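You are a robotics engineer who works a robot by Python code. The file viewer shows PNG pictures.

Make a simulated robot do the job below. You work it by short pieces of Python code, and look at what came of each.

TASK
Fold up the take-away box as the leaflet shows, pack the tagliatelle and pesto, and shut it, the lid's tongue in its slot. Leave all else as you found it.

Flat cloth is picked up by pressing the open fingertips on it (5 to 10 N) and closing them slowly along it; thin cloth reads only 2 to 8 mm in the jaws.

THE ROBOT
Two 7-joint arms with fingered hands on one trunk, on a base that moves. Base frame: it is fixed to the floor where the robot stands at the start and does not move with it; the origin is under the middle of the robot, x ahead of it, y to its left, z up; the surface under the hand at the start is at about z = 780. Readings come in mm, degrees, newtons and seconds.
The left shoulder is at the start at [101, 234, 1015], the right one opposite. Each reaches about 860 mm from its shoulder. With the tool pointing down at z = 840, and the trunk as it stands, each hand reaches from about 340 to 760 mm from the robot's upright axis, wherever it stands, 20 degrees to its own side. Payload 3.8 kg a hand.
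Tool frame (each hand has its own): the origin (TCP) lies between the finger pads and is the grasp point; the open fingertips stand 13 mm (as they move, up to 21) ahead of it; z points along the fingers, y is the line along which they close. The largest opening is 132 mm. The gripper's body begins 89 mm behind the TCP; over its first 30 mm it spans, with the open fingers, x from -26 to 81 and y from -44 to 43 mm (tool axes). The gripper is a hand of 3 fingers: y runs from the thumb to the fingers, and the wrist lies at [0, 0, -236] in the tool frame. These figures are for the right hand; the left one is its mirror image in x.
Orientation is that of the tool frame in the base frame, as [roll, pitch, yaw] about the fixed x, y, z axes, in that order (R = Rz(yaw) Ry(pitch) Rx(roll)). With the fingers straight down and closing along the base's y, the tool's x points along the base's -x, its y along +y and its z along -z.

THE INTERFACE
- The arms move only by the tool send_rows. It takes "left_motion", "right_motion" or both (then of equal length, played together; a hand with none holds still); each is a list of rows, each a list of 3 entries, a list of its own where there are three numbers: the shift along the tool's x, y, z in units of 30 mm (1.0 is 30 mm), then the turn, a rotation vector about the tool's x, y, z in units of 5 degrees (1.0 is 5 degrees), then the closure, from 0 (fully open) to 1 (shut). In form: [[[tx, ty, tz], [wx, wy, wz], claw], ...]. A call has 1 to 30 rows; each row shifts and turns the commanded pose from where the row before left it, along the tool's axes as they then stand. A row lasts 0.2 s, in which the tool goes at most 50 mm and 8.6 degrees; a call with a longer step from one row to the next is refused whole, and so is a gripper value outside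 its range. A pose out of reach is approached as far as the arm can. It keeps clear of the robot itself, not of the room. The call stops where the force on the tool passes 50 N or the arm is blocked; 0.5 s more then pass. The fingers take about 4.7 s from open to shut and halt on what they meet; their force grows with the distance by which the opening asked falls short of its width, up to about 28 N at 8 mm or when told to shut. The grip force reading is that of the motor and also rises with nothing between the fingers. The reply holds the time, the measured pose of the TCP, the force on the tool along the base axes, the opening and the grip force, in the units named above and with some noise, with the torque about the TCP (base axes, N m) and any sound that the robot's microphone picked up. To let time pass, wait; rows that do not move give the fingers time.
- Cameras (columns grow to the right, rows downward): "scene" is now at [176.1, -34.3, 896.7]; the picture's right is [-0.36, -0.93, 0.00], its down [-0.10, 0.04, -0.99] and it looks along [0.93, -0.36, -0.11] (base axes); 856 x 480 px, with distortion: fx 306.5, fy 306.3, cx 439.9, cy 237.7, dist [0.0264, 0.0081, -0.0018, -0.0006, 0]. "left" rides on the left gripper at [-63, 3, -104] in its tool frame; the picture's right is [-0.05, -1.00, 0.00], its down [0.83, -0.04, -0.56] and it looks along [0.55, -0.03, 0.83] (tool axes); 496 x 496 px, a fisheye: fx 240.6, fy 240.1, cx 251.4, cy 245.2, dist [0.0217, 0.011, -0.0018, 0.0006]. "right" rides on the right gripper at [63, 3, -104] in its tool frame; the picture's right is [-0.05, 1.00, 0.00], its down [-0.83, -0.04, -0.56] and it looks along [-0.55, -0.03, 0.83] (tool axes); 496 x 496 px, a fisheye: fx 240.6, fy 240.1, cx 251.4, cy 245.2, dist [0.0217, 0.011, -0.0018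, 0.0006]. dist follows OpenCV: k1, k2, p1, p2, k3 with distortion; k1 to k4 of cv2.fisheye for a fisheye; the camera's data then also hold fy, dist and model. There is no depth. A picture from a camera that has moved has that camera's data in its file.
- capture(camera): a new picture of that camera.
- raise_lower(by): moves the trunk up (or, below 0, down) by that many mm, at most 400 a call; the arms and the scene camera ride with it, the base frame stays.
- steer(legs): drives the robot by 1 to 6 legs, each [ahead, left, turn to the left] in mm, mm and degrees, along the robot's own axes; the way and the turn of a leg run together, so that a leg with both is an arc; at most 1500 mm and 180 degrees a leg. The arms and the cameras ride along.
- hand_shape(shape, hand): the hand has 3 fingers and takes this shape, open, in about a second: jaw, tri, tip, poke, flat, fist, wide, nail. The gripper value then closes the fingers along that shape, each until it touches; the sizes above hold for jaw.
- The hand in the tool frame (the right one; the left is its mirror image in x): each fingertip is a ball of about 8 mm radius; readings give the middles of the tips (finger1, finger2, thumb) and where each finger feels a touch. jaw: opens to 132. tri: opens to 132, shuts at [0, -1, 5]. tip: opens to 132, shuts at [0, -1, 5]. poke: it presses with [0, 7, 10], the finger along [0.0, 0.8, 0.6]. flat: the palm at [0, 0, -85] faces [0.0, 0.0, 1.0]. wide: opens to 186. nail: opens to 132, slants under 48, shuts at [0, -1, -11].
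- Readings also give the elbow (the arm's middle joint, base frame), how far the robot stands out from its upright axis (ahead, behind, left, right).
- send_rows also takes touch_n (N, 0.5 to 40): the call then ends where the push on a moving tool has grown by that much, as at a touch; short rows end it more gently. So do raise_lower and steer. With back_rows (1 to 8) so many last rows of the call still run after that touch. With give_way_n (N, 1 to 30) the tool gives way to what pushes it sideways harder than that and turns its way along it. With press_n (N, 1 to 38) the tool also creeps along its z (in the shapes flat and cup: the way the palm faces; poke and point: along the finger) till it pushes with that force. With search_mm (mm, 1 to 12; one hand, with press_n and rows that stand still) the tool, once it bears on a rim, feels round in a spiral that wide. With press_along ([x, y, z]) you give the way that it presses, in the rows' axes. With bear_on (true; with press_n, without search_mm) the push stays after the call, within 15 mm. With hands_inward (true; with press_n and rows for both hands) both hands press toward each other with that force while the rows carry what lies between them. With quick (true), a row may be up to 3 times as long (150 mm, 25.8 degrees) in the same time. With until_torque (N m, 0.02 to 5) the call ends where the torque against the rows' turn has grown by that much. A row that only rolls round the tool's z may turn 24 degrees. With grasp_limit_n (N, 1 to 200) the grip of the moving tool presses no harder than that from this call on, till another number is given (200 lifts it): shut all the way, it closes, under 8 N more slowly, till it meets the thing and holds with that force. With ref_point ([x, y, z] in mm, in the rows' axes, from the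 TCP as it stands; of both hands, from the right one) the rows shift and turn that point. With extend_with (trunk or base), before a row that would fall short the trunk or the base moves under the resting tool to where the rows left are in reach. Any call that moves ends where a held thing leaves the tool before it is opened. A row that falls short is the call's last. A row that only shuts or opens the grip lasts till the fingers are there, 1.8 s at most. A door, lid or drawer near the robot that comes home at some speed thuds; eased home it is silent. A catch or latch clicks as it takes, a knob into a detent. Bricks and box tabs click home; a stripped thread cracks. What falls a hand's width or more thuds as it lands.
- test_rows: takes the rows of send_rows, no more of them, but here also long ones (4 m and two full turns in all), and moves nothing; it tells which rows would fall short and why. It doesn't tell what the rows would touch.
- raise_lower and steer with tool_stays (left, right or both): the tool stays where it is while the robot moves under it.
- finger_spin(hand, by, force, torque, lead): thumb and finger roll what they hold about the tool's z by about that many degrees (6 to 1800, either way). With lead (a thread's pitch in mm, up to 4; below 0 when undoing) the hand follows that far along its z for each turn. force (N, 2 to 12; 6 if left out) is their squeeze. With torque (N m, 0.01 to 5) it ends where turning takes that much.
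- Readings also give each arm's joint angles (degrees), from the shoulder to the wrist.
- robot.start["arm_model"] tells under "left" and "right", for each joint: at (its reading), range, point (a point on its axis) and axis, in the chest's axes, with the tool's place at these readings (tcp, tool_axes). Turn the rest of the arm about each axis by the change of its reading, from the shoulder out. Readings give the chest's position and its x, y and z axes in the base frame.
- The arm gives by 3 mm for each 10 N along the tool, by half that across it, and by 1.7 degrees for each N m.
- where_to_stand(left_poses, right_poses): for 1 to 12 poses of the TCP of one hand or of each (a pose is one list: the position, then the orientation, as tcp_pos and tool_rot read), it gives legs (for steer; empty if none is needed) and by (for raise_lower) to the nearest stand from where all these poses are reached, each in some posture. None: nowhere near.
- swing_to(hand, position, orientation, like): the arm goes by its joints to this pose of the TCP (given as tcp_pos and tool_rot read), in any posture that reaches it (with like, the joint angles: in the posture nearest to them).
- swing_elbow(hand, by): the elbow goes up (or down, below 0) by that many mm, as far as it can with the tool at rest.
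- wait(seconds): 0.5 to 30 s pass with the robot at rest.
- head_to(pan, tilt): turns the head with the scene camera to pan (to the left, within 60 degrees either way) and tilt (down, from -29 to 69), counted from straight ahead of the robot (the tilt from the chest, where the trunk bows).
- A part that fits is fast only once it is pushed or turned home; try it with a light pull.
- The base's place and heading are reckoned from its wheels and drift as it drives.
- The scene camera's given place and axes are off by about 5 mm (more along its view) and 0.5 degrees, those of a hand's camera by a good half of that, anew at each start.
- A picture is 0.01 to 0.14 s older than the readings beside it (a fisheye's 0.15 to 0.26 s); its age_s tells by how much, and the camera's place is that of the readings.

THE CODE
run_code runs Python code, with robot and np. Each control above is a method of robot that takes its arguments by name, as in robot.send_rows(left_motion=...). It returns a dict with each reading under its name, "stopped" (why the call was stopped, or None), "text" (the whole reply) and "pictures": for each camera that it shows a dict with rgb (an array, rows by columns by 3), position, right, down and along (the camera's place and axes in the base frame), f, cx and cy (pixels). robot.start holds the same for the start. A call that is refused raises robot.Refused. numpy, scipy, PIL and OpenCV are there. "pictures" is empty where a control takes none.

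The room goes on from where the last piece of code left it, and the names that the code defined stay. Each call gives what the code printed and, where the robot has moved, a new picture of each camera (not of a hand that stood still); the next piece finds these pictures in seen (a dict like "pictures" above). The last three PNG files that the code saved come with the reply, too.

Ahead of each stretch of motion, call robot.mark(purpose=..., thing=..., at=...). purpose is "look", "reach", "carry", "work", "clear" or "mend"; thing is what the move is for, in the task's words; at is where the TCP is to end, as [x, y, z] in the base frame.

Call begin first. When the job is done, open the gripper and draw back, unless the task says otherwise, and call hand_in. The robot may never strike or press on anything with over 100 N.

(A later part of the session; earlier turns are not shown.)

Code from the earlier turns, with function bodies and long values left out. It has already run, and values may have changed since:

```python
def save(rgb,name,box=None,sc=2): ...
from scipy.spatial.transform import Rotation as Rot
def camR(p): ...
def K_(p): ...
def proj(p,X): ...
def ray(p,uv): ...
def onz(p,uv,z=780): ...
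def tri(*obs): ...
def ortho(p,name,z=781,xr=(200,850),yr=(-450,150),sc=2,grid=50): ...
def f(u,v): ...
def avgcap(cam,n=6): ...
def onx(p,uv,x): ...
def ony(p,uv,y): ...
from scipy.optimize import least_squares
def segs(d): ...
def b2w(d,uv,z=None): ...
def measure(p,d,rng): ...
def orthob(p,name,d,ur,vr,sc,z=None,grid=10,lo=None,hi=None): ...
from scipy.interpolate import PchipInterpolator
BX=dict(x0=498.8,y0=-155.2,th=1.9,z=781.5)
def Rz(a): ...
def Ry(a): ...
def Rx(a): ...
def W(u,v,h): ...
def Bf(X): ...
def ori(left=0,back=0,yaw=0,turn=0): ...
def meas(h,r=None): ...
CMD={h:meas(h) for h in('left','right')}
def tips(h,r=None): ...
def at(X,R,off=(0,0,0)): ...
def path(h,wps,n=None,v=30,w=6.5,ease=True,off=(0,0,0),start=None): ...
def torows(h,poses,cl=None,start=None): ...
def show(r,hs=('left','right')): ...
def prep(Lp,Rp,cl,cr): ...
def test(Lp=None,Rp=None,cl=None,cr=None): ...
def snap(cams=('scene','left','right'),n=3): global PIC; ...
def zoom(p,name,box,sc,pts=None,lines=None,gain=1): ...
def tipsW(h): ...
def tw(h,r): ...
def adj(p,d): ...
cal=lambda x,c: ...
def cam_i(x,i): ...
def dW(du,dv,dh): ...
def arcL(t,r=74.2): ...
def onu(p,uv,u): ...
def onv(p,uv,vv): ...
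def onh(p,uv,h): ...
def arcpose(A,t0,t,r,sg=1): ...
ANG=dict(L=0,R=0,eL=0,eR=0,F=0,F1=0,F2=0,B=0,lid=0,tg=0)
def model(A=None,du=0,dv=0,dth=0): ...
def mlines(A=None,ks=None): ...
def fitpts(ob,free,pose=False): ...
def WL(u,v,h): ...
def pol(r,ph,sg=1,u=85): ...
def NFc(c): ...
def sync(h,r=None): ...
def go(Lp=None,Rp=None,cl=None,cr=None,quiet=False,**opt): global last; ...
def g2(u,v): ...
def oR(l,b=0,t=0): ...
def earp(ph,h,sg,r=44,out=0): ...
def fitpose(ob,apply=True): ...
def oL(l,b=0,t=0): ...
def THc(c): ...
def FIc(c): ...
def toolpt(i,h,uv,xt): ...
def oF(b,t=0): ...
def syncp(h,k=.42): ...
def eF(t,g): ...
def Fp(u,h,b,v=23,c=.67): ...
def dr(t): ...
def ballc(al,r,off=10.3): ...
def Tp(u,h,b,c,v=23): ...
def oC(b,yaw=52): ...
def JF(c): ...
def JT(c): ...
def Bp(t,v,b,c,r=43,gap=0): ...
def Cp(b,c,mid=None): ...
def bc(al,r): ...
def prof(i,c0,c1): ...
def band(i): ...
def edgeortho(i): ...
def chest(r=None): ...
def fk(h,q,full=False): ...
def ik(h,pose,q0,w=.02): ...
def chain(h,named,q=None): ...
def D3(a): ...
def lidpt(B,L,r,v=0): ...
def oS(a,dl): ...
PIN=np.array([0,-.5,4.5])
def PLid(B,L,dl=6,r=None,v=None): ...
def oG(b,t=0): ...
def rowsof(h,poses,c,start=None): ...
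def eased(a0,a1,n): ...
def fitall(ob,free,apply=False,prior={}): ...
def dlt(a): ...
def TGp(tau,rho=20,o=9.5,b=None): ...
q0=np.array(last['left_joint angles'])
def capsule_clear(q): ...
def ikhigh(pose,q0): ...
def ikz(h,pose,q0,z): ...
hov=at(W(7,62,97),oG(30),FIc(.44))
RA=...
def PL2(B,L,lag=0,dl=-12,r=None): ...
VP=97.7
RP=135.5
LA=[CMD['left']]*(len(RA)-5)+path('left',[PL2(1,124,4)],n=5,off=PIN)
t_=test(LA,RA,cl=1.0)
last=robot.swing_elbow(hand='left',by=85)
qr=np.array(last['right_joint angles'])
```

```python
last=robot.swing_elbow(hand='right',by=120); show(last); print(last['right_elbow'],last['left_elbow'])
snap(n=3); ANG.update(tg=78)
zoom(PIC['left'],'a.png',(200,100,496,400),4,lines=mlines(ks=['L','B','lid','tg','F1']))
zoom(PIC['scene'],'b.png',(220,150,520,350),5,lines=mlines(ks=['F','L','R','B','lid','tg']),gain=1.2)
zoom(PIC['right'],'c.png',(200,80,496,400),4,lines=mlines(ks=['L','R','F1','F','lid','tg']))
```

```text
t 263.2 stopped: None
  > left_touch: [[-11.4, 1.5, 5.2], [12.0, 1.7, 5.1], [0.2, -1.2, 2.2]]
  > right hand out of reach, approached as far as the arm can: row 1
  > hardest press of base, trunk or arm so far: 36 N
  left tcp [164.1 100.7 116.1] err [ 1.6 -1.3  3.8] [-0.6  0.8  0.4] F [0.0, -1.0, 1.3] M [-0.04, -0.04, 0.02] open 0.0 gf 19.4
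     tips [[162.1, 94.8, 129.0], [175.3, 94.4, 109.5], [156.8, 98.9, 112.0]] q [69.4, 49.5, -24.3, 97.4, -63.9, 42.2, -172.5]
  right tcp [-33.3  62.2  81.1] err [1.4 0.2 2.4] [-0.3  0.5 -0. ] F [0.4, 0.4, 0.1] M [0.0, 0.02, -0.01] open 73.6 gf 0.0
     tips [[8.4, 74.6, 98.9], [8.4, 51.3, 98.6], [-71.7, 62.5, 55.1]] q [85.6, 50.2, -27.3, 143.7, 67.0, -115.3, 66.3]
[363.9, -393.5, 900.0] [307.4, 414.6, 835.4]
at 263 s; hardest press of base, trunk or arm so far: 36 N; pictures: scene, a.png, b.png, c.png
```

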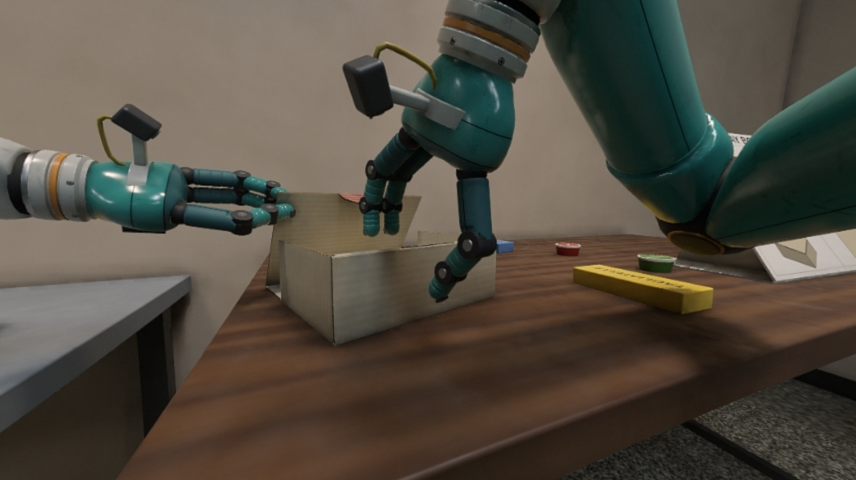

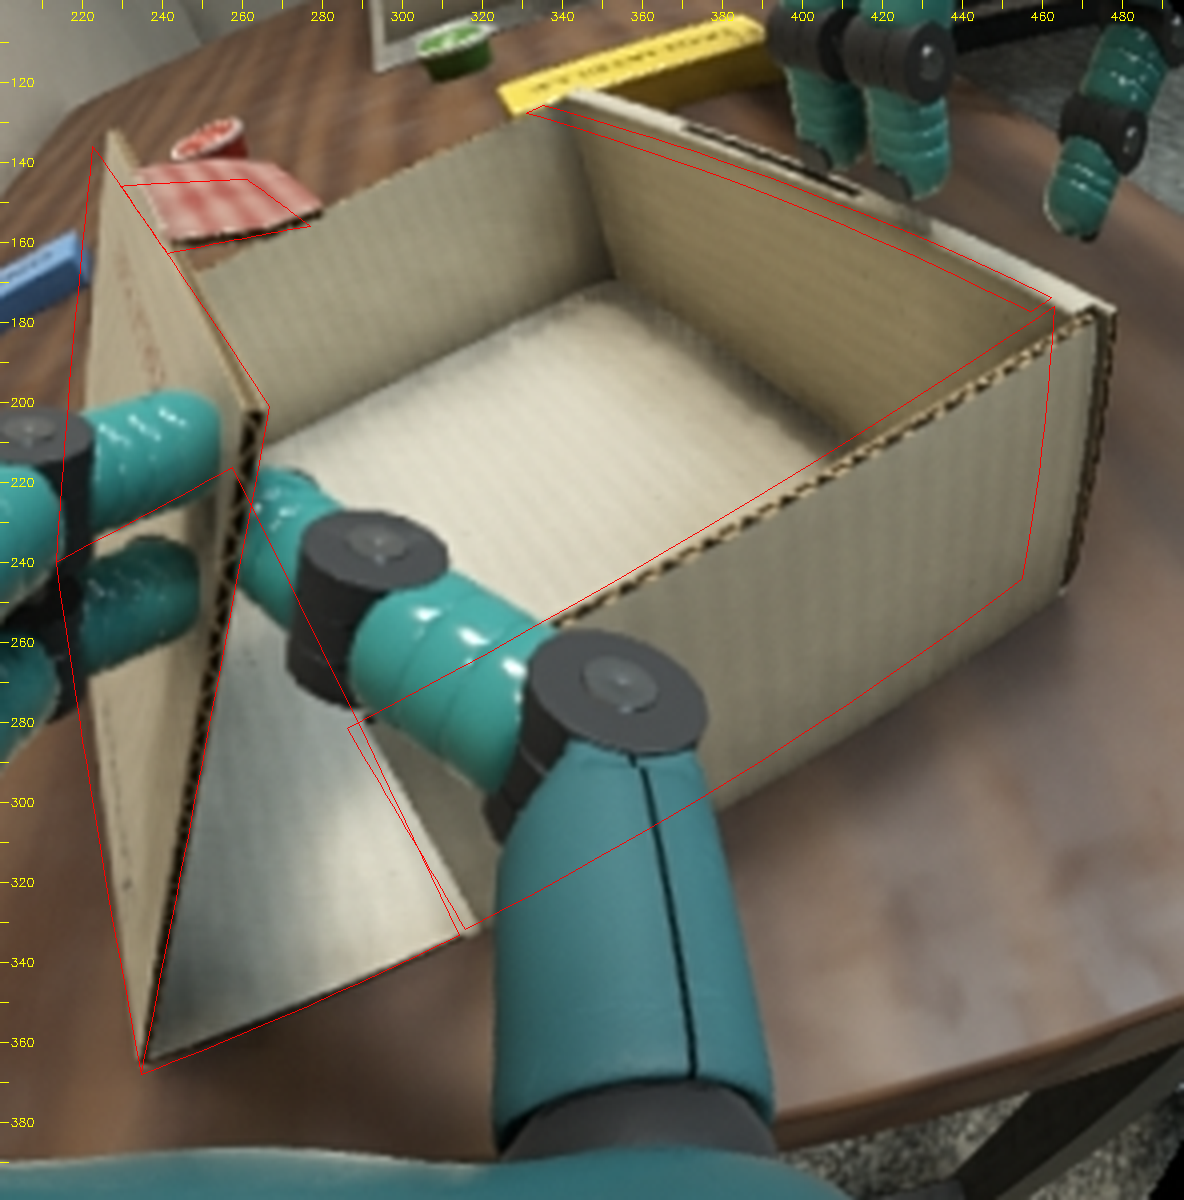

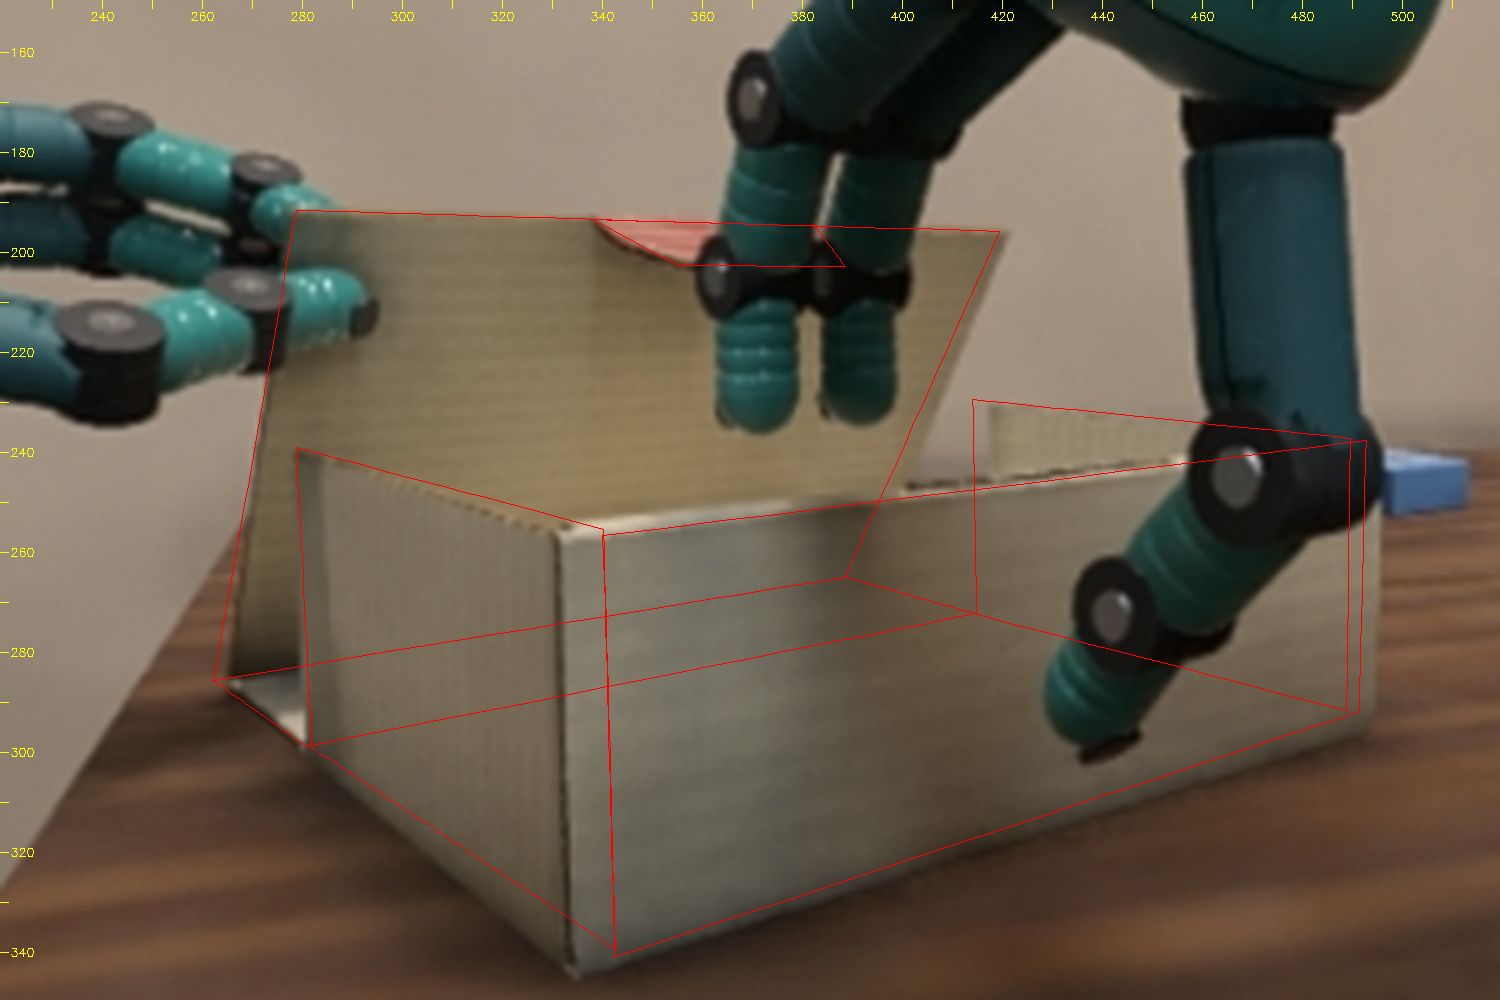

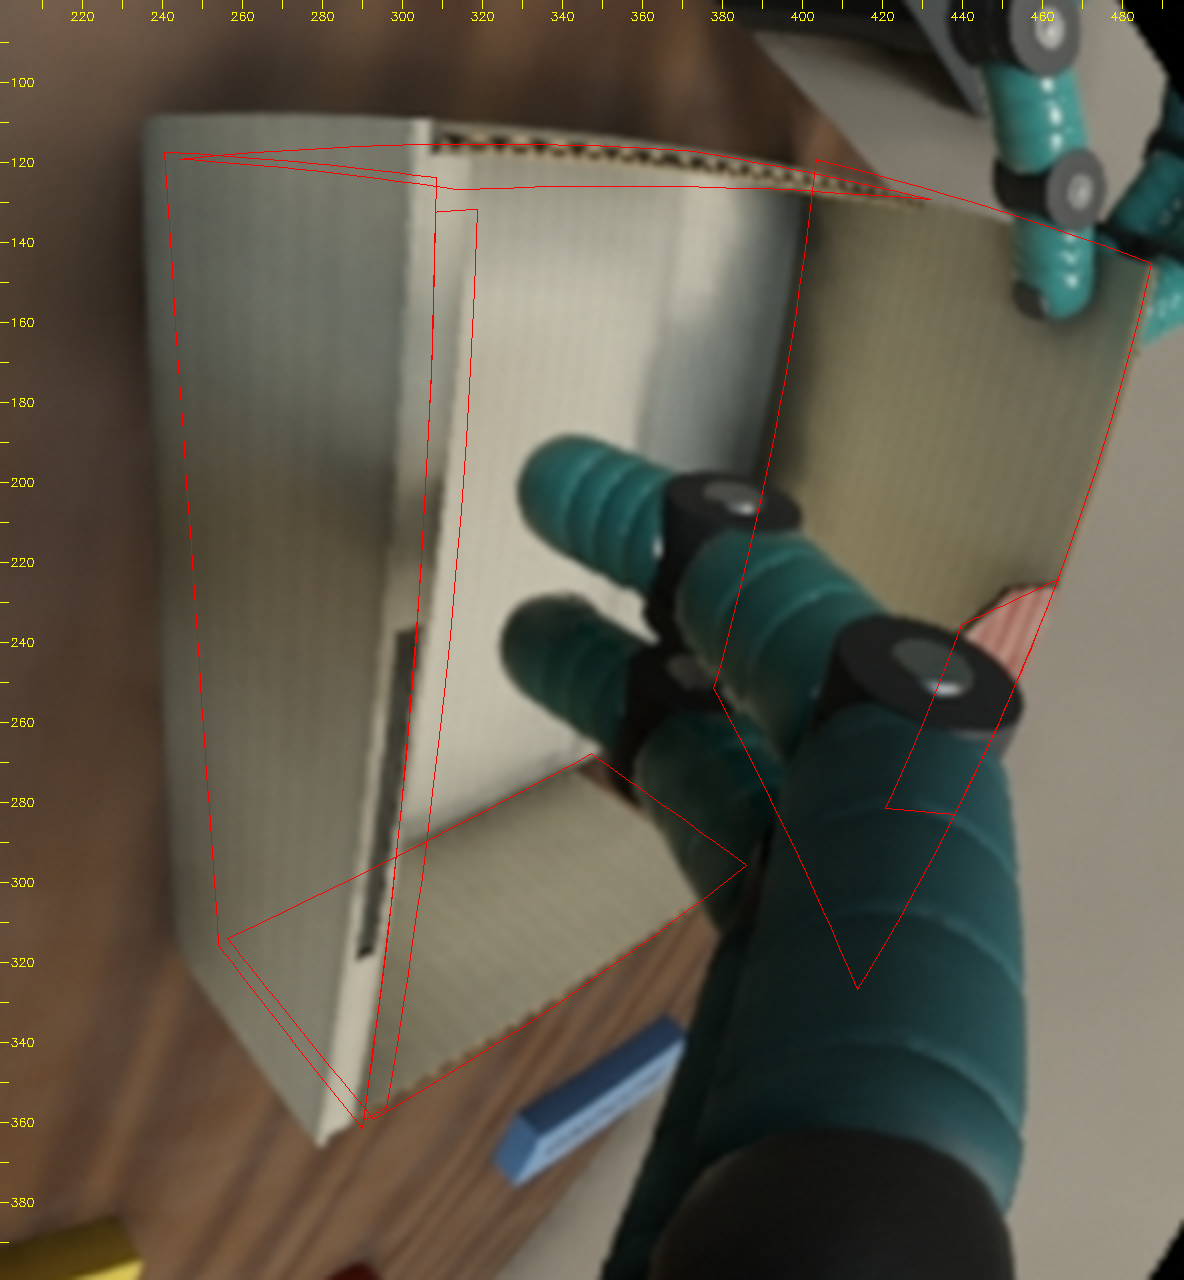

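```python
ob=[('scene',(-.5,108.4,.8),(335,344)),('scene',(0.5,108.4,76.8),(332,257)),('scene',(-.5,-108.4,.8),(494.5,295)),
('scene',(160,106.5,76.5),(278.5,240)),('scene',(160,107.5,2),(281,299)),('scene',(160,-105,76.5),(417.5,230.5)),('scene',('H',0,106.8),(265.5,286.5)),('scene',('E',0,106.8),(278.5,192)),('scene',('E',0,-106.8),(421,196)),('scene',('E',0,34),(338,193.5)),
('left',('H',0,106.8),(235.5,365)),('left',('E',0,106.8),(263,202)),('left',('E',0,-106.8),(227,132.5)),('left',(0,108.4,1),(465.5,247)),('left',(0.5,108.4,76.8),(477,177)),('left',(0.5,-108.4,76.8),(341,122)),('left',('T',0,22),(279.5,151.5)),('left',('T',0,-22),(265,139.5)),('left',('E',0,34),(242.5,160)),
('right',(0.5,108.4,76.8),(305,109.5)),('right',(-1,108.4,1),(235.5,109)),('right',(0.5,-108.4,76.8),(280,365.5)),('right',(-1,-108.4,1),(244,318)),('right',(4.2,36,77.3),(301.5,237)),('right',(4.2,-36,77.3),(290.7,319))]
s=fitall(ob,['du','dv','dth','B','L','T','lt'],apply=True)
for uv in [(303,160),(298.5,200),(310,200),(301.5,237)]: print(onh(PIC['right'],uv,77.2).round(1))
X,e=tri((PIC['right'],(343,202)),(PIC['scene'],(372,228.5)),(PIC['left'],(428,140)));print('finger1',Bf(X),e,tips('right').round(1))
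print('pinch meas',Bf(meas('left')[0]+meas('left')[1]@PIN),'cmd',Bf(CMD['left'][0]+CMD['left'][1]@PIN),lidpt(s['B'],s['L'],136))
P=path('right',[at(W(3.5,57,88),oG(24),FIc(.44))],n=3,off=FIc(.44)); P+=path('right',[at(W(3.5,57,67),oG(24),FIc(.44))],n=6,start=P[-1])
test(None,P)
```

```text
{'du': -7.6, 'dv': 7.5, 'dth': -2.4, 'B': -0.7, 'L': 123.6, 'T': 75.8, 'lt': 31.1} [ 1.1  1.7  0.9  0.   1.2  0.5  1.1 -0.7  0.8  0.5  1.  -0.5  0.2  0.6 -0.5 -1.3  0.6 -0.9  0.6 -0.8  3.  -0.7  0.2 -0.7  0.6  0.3  0.1 -0.3 -0.9  0.7  1.8  0.6 -1.  -0.9  1.2  1.  -0.   0.9  1.1
 -0.  -0.7 -0.8  1.4 -1.2 -0.  -1.9  1.4  0.1  1.7 -2.2]
{'x0': 474.334143531628, 'y0': -141.51733350975957, 'th': 20.977766544120485, 'z': 782.4}
[-0.3 82.8 77.2]
[-1.6 60.9 77.2]
[ 6.9 59.3 77.2]
[ 3.2 36.3 77.2]
finger1 [10.68 65.65 97.7 ] [0.6, 0.5, 0.1] [[ 13.1  67.7  98.9]
 [ 14.1  44.4  98.6]
 [-66.4  52.1  55.1]]
pinch meas [166.59  96.01 115.41] cmd [164.88  97.27 111.56] [166.58   0.   114.65]
every row is in reach
right fingertips at the last pose, as now bent (base frame): [[453.0, -76.0, 848.0], [461.0, -99.0, 848.0], [379.0, -117.0, 812.0]]
at 263 s; hardest press of base, trunk or arm so far: 36 N; pictures: scene
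```

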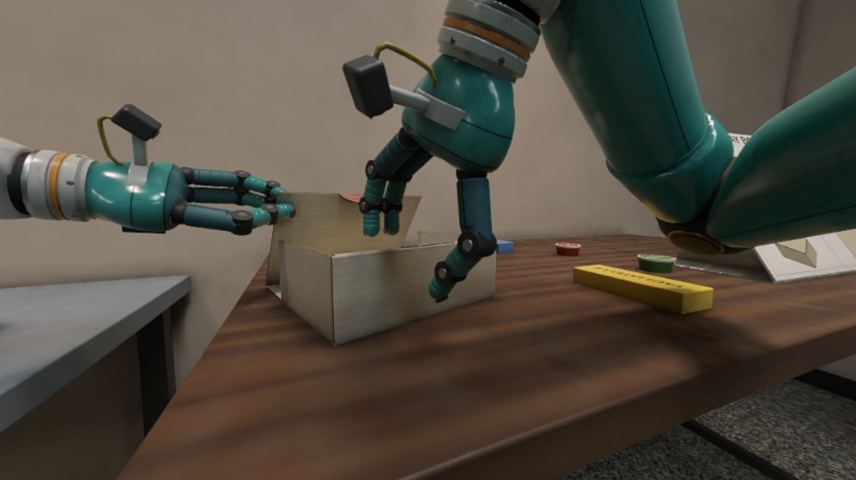

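```python
robot.mark(purpose='work',thing='take-away box: hold the tray down',at=P[2][0].round(1).tolist())
r=go(None,P); print(last['right_elbow'],last['left_elbow'])
DL=dW(-1.7,1.2,-3.2); RP=136.5; VP=96
key=np.array([(0,123.6,4),(5,113,11),(20,100,14),(45,85,14),(70,74,13),(90,66,12)],float)
sK=np.r_[0,np.cumsum(np.linalg.norm(np.diff([lidpt(b,l,RP) for b,l,_ in key],axis=0),axis=1))]; fK=PchipInterpolator(sK,key); print(sK)
ok=r['right_force'][2]>20 and abs(tips('right')[0][2]-84.5)<3.5
if ok:
    P=[PL2(*fK(x),dl=-14) for x in eased(0,sK[3],9)]
    robot.mark(purpose='work',thing='back wall of the take-away box: fold it up',at=PL2(90,66,12,-14)[0].round(1).tolist())
    r=go(P,None,cl=1.0); print(last['left_elbow'],capsule_clear(last['left_joint angles']))
    ANG.update(B=45,lid=85)
snap(n=2)
zoom(PIC['left'],'a.png',(150,80,496,400),3,lines=mlines(ks=['L','B','lid','tg','F1']))
zoom(PIC['scene'],'b.png',(220,100,520,350),4,lines=mlines(ks=['F','L','R','B','lid','tg']),gain=1.2)
```

```text
t 265.5 stopped: None
  > left_touch: [[-10.9, 0.7, 5.7], [11.7, 2.9, 5.5], [0.4, -2.0, 2.1]]
  > right_touch: [[12.6, 47.5, 10.1], [-10.9, 47.3, 9.4], -]
  > right joints allow a turn about the tool's z of: [100.0, -250.0]
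  > hardest press of base, trunk or arm so far: 36 N
  left tcp [166.1 100.9 117.2] err [ 0.2 -0.7  4.9] [-0.5  0.7  0.2] F [0.5, -0.5, 1.0] M [-0.07, -0.04, 0.03] open 0.0 gf 19.4
     tips [[164.3, 95.0, 130.1], [177.5, 95.1, 110.6], [158.9, 98.9, 113.0]] q [69.4, 49.4, -24.3, 97.2, -63.9, 42.3, -172.7]
  right tcp [-40.   58.3  64.5] err [-0.1  1.3 11.3] [ 1.  -2.4 -0.2] F [-4.0, -2.3, 22.5] M [0.38, -0.99, 0.01] open 77.8 gf 0.1
     tips [[4.6, 70.0, 82.1], [5.0, 46.4, 82.8], [-79.6, 58.8, 40.4]] q [95.0, 60.2, -42.2, 144.7, 71.9, -103.1, 76.6]
[360.3, -420.3, 959.4] [307.4, 414.6, 835.4]
[  0.    17.61  37.14  77.56 129.07 174.63]
t 267.8 stopped: None
  > left_touch: [[-9.4, 0.1, 5.5], [12.7, 6.7, 6.2], [-2.0, -2.1, 1.7]]
  > right_touch: [[12.3, 43.5, 11.9], [-11.2, 44.1, 11.2], -]
  > left joints allow a turn about the tool's z of: [10.0, -360.0]
  > hardest press of base, trunk or arm so far: 36 N
  left tcp [134.  102.  162.1] err [4.3 0.6 3.5] [-0.1  0.5  0.4] F [1.7, 2.6, -1.8] M [0.07, -0.22, 0.14] open 0.0 gf 20.1
     tips [[132.5, 96.0, 174.8], [146.9, 95.0, 155.1], [126.3, 100.6, 158.5]] q [73.4, 52.5, -24.7, 102.3, -62.5, 43.9, -161.8]
  right tcp [-37.6  58.   66.5] err [ 2.3  1.  13.3] [ 1.1 -2.7 -0.2] F [-2.2, -1.8, 24.7] M [0.43, -1.07, -0.01] open 74.1 gf 0.1
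     tips [[5.2, 69.9, 82.8], [4.9, 44.7, 82.6], [-77.0, 58.5, 42.2]] q [95.1, 60.2, -42.0, 144.7, 71.8, -103.1, 76.6]
[322.2, 423.5, 861.2] 64.54047160936302
at 268 s; hardest press of base, trunk or arm so far: 36 N; pictures: scene, right, left, a.png, b.png
```

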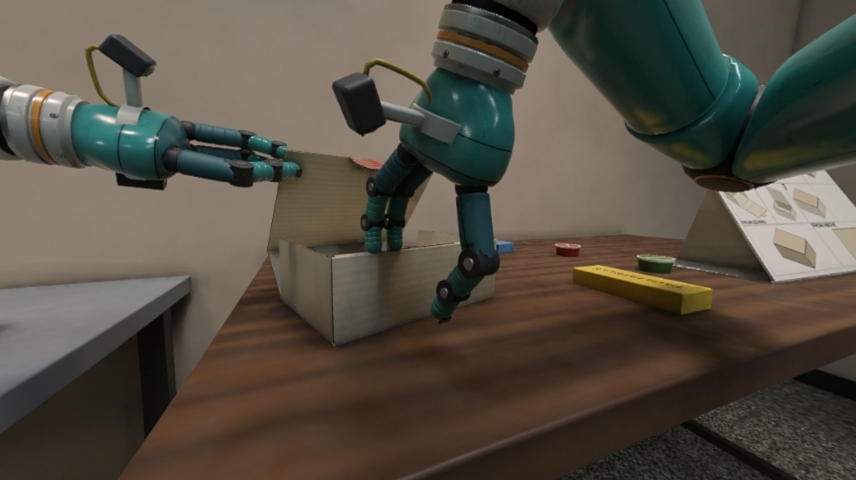

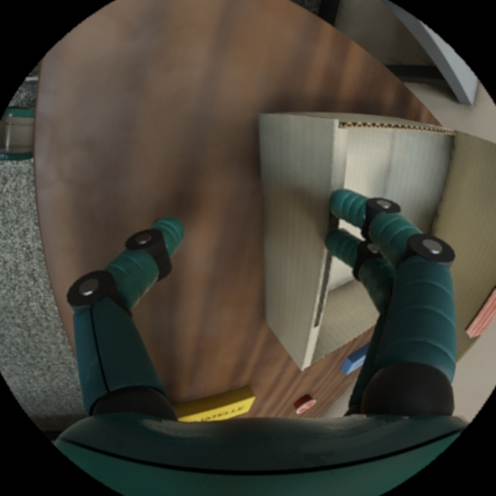

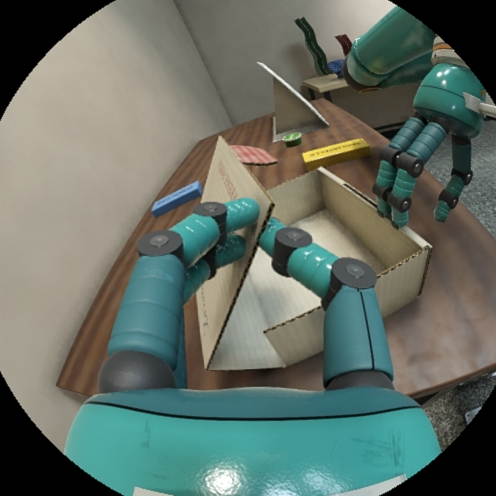

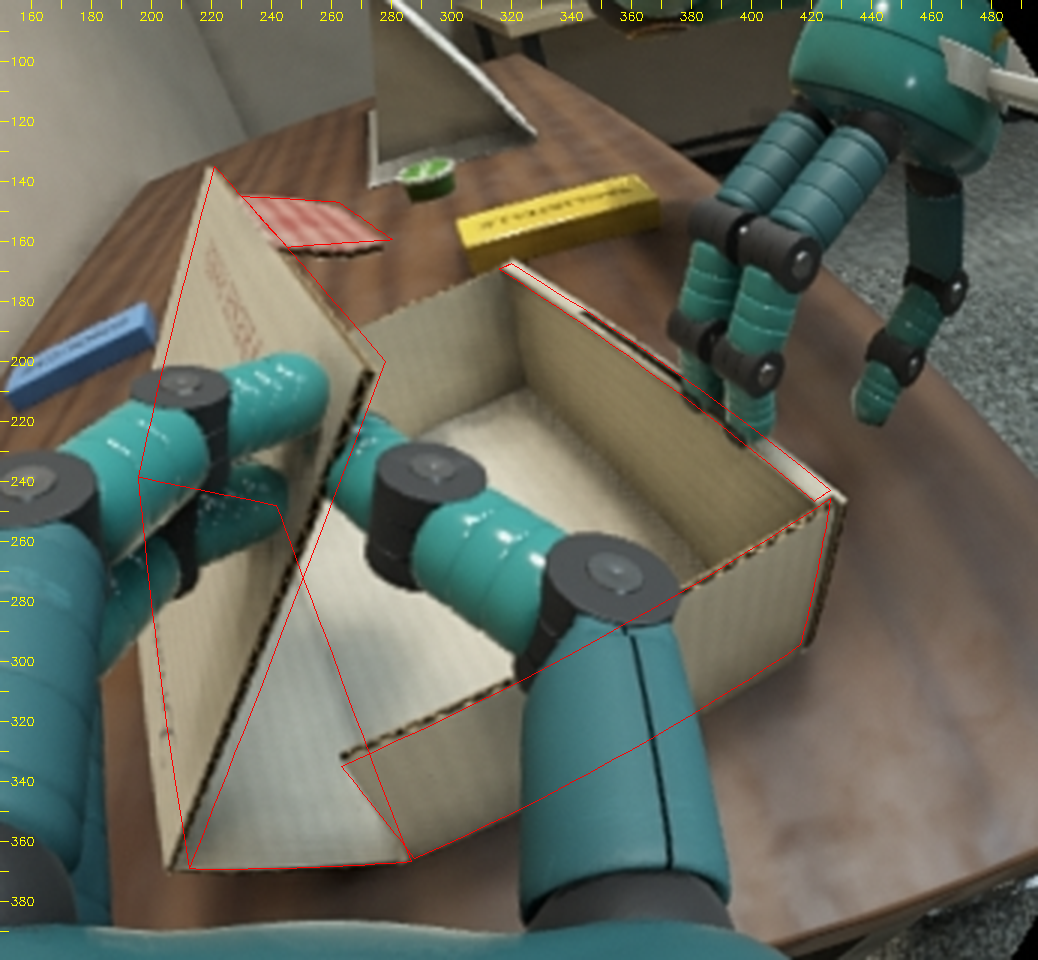

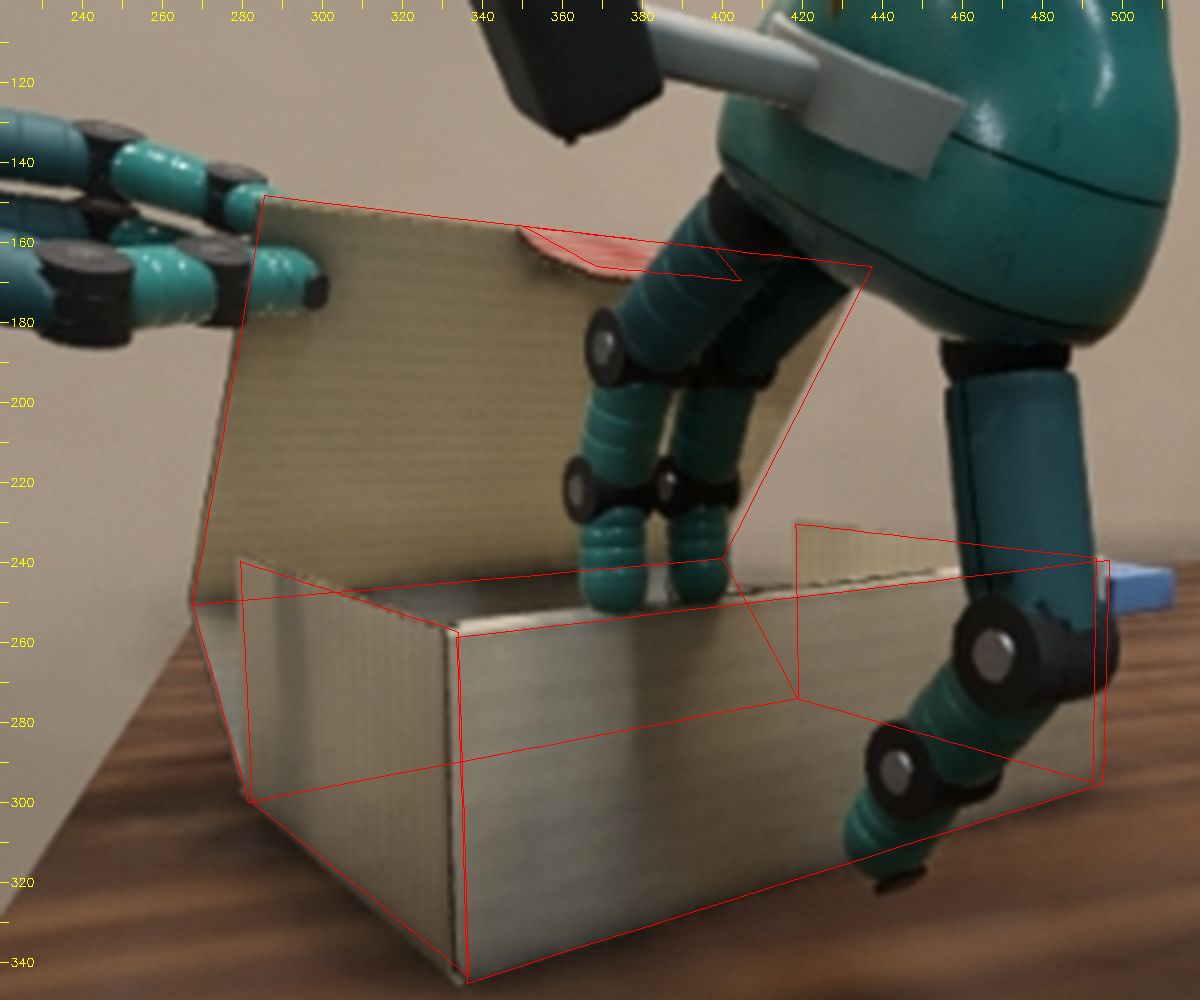

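```python
key=np.array([(45,85,14),(70,74,9),(91,65,6)],float)
sK=np.r_[0,np.cumsum(np.linalg.norm(np.diff([lidpt(b,l,RP) for b,l,_ in key],axis=0),axis=1))]; fK=PchipInterpolator(sK,key)
P=[PL2(*fK(x),dl=-14) for x in eased(0,sK[-1],10)]
t_=test(P,None,cl=1.0)
if 'every row is in reach' in t_['text']:
    r=go(P,None,cl=1.0); print(last['left_elbow'],capsule_clear(last['left_joint angles']))
    ANG.update(B=90,lid=65)
snap(n=3)
zoom(PIC['left'],'a.png',(100,40,496,400),3,lines=mlines(ks=['L','B','lid','tg','F1']))
zoom(PIC['scene'],'b.png',(220,100,520,350),4,lines=mlines(ks=['F','L','R','B','lid','tg']),gain=1.2)
```

```text
every row is in reach
left fingertips at the last pose, as now bent (base frame): [[468.0, -43.0, 928.0], [489.0, -36.0, 920.0], [470.0, -38.0, 911.0]]
t 270.1 stopped: None
  > left_touch: [[-11.8, 1.2, 7.3], [11.6, 2.6, 6.2], [-1.2, -2.3, 2.1]]
  > right_touch: [[12.1, 44.1, 11.1], [-11.9, 43.5, 10.6], -]
  > left joints allow a turn about the tool's z of: [20.0, -340.0]
  > hardest press of base, trunk or arm so far: 36 N
  left tcp [ 37.5 101.5 136.7] err [1.9 0.1 3.7] [-0.7  0.8  0.2] F [1.2, 3.4, -0.9] M [-0.08, -0.08, 0.07] open 0.0 gf 19.8
     tips [[29.4, 95.4, 147.1], [50.8, 94.7, 136.7], [33.0, 100.1, 129.5]] q [71.4, 60.1, -33.7, 127.4, -97.5, 30.5, -155.4]
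  right tcp [-37.6  58.   66.3] err [ 2.2  1.  13.1] [ 1.  -2.7 -0.3] F [-1.0, -1.6, 24.4] M [0.38, -1.05, -0.06] open 74.6 gf 0.0
     tips [[5.2, 69.9, 82.6], [4.8, 44.7, 82.4], [-77.1, 58.5, 42.0]] q [95.2, 60.2, -42.0, 144.7, 71.9, -103.2, 76.7]
[303.1, 455.2, 877.2] 84.24438773726405
at 270 s; hardest press of base, trunk or arm so far: 36 N; pictures: scene, left, a.png, b.png
```

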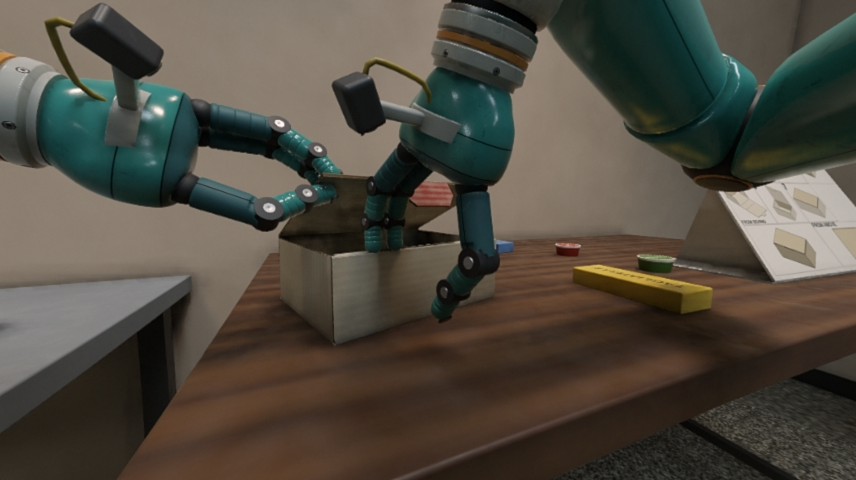

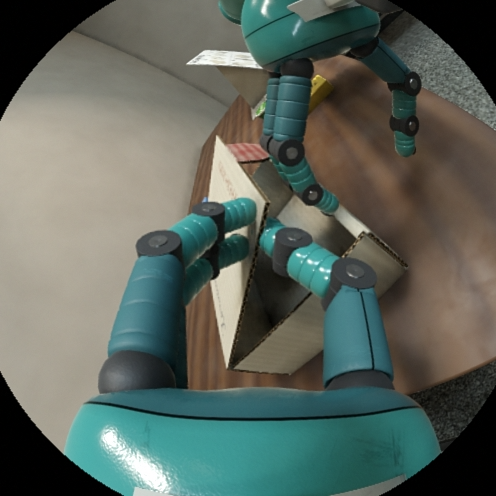

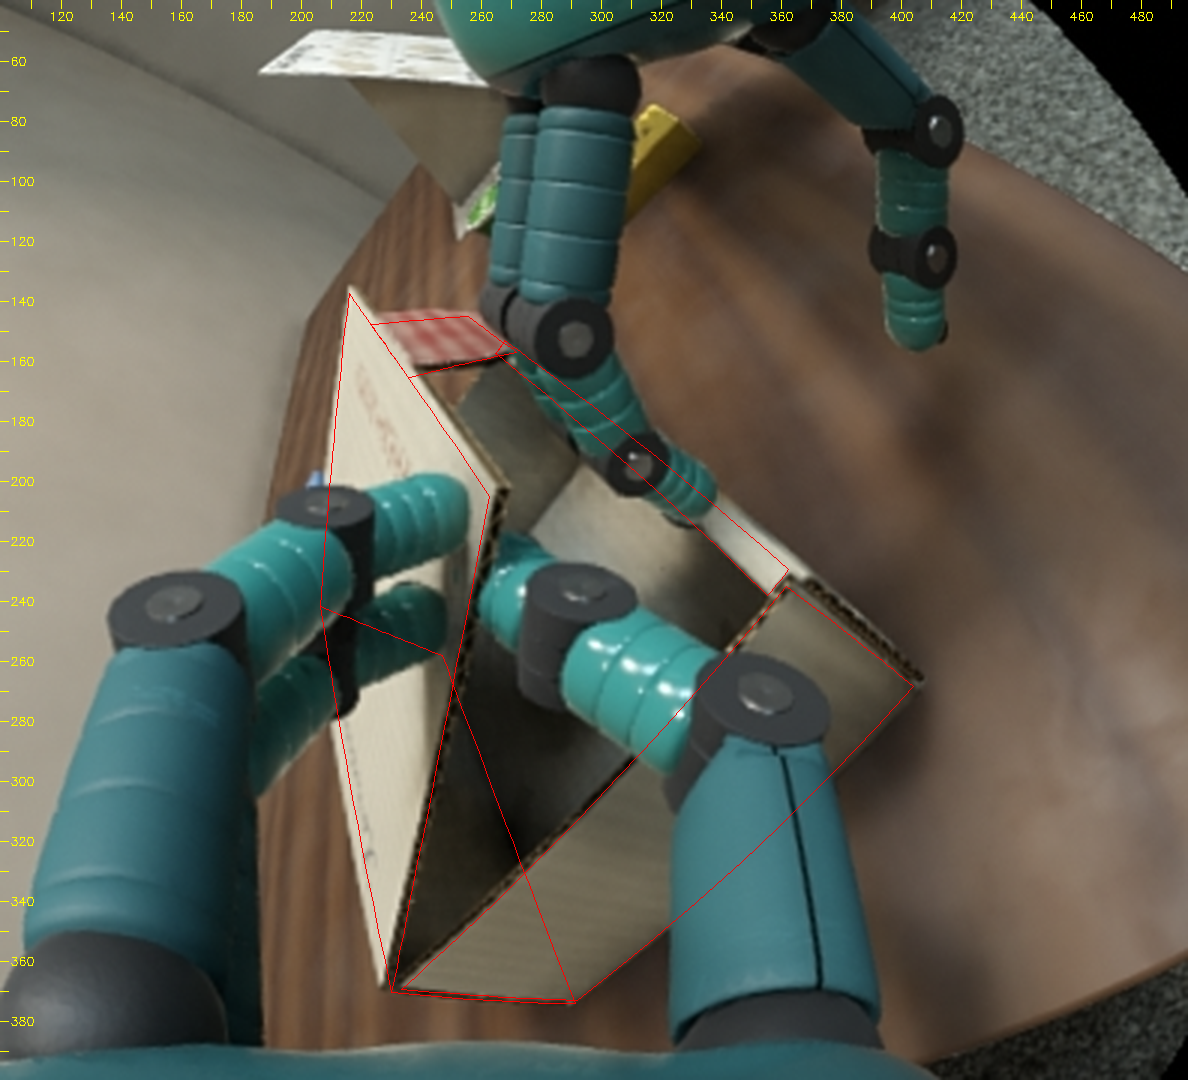

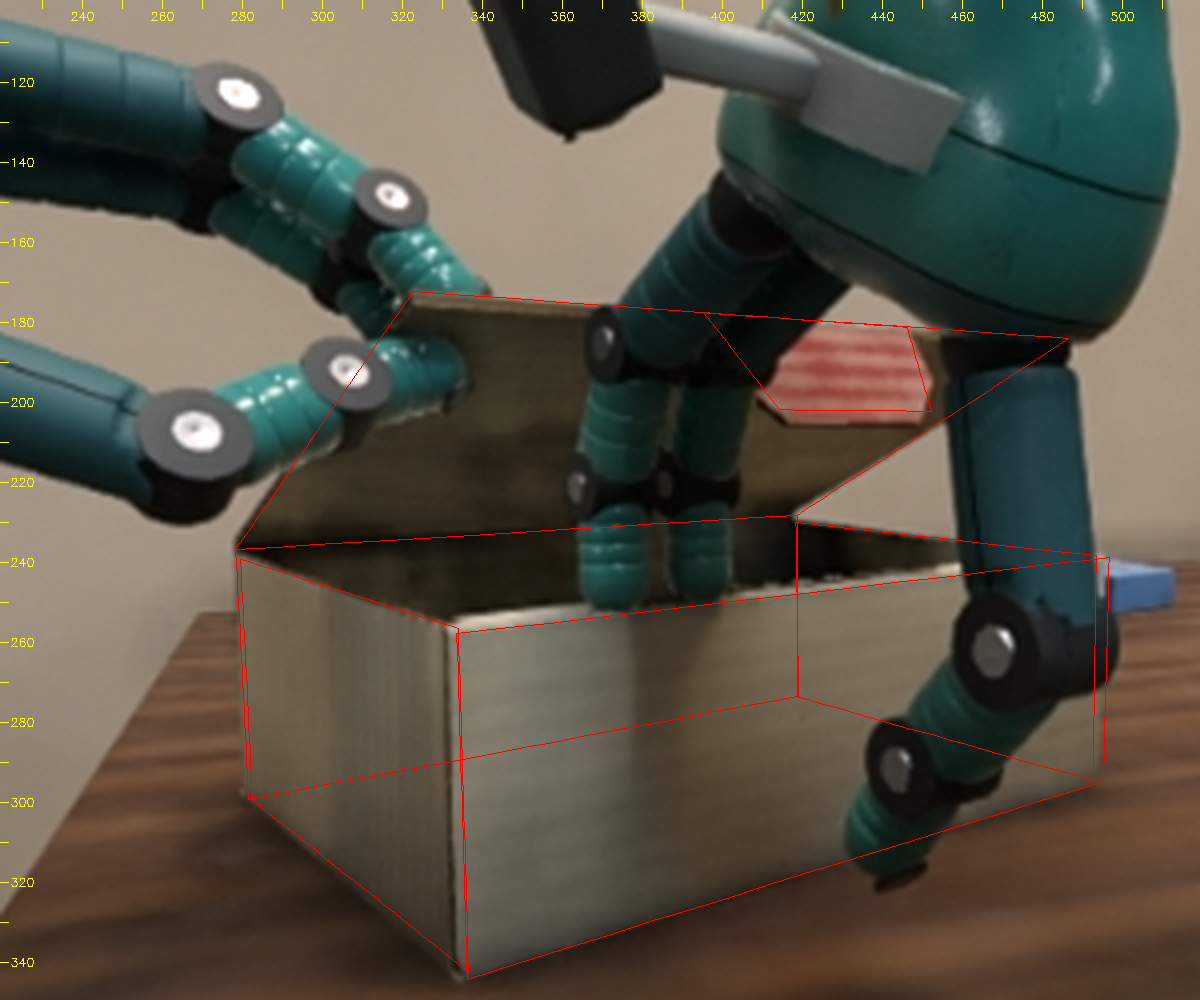

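```python
def fb(h='left'): 
    F=last.get(h+'_mean force') or last[h+'_force']; return (np.array(F)@Rz(BX['th'])).round(1),(np.array(last[h+'_moment'])@Rz(BX['th'])).round(2)
last=robot.wait(seconds=4); print(fb(),fb('right'))
VP=96.8
key=np.array([(91,65,6),(70,62,3),(45,60,0)],float)
sK=np.r_[0,np.cumsum(np.linalg.norm(np.diff([lidpt(b,l,RP) for b,l,_ in key],axis=0),axis=1))]; fK=PchipInterpolator(sK,key)
P=[PL2(*fK(x),dl=-14+6*x/sK[-1]) for x in eased(0,sK[-1],12)]
robot.mark(purpose='work',thing='lid of the take-away box: hold it open for packing',at=P[-1][0].round(1).tolist())
r=go(P+[P[-1]]*2,None,cl=1.0); print(last['left_elbow'],capsule_clear(last['left_joint angles']),fb(),fb('right'))
ANG.update(B=45,lid=60); snap(n=3)
zoom(PIC['left'],'a.png',(100,40,496,400),3,lines=mlines(ks=['L','B','lid','tg','F1']))
zoom(PIC['scene'],'b.png',(220,100,760,350),3,lines=mlines(ks=['F','L','R','B','lid','tg']),gain=1.2)
```

```text
(array([ 1.8,  2.8, -0.7]), array([-0.1 , -0.03,  0.07])) (array([-1.6, -0.8, 24.4]), array([-0.  , -1.1 , -0.04]))
t 277.4 stopped: None
  > left_mean force: [0.36, -1.76, -0.22]
  > left_touch: [[-12.1, 2.5, 6.3], [11.9, 2.6, 5.3], [0.0, -0.6, 2.2]]
  > right_mean force: [0.13, 0.23, 24.97]
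  > right_touch: [[10.9, 43.8, 10.9], [-12.0, 44.6, 11.3], -]
  > left joints allow a turn about the tool's z of: [20.0, -360.0]
  > hardest press of base, trunk or arm so far: 36 N
  left tcp [185.3 101.4 187.8] err [ 3.6 -1.   2.4] [-0.2  0.9  0.2] F [0.4, -1.7, -0.5] M [-0.01, -0.02, 0.06] open 0.2 gf 20.2
     tips [[188.3, 95.4, 201.5], [194.8, 95.0, 177.6], [178.2, 98.9, 185.9]] q [75.9, 51.5, -22.8, 95.6, -59.9, 42.6, -153.7]
  right tcp [-38.9  58.2  67.5] err [ 1.   1.2 14.3] [ 1.1 -2.7 -0.2] F [0.1, -0.8, 24.6] M [0.38, -1.03, 0.01] open 73.2 gf 0.0
     tips [[3.9, 70.1, 83.8], [3.6, 44.9, 83.6], [-78.4, 58.7, 43.2]] q [95.3, 60.2, -42.0, 144.5, 71.9, -103.1, 76.5]
[331.8, 416.8, 864.8] 68.03495302252566 (array([-0.3, -1.8, -0.2]), array([-0.02, -0.02,  0.06])) (array([ 0.2,  0.2, 25. ]), array([-0.01, -1.1 ,  0.01]))
at 277 s; hardest press of base, trunk or arm so far: 36 N; pictures: scene, left, a.png, b.png
```

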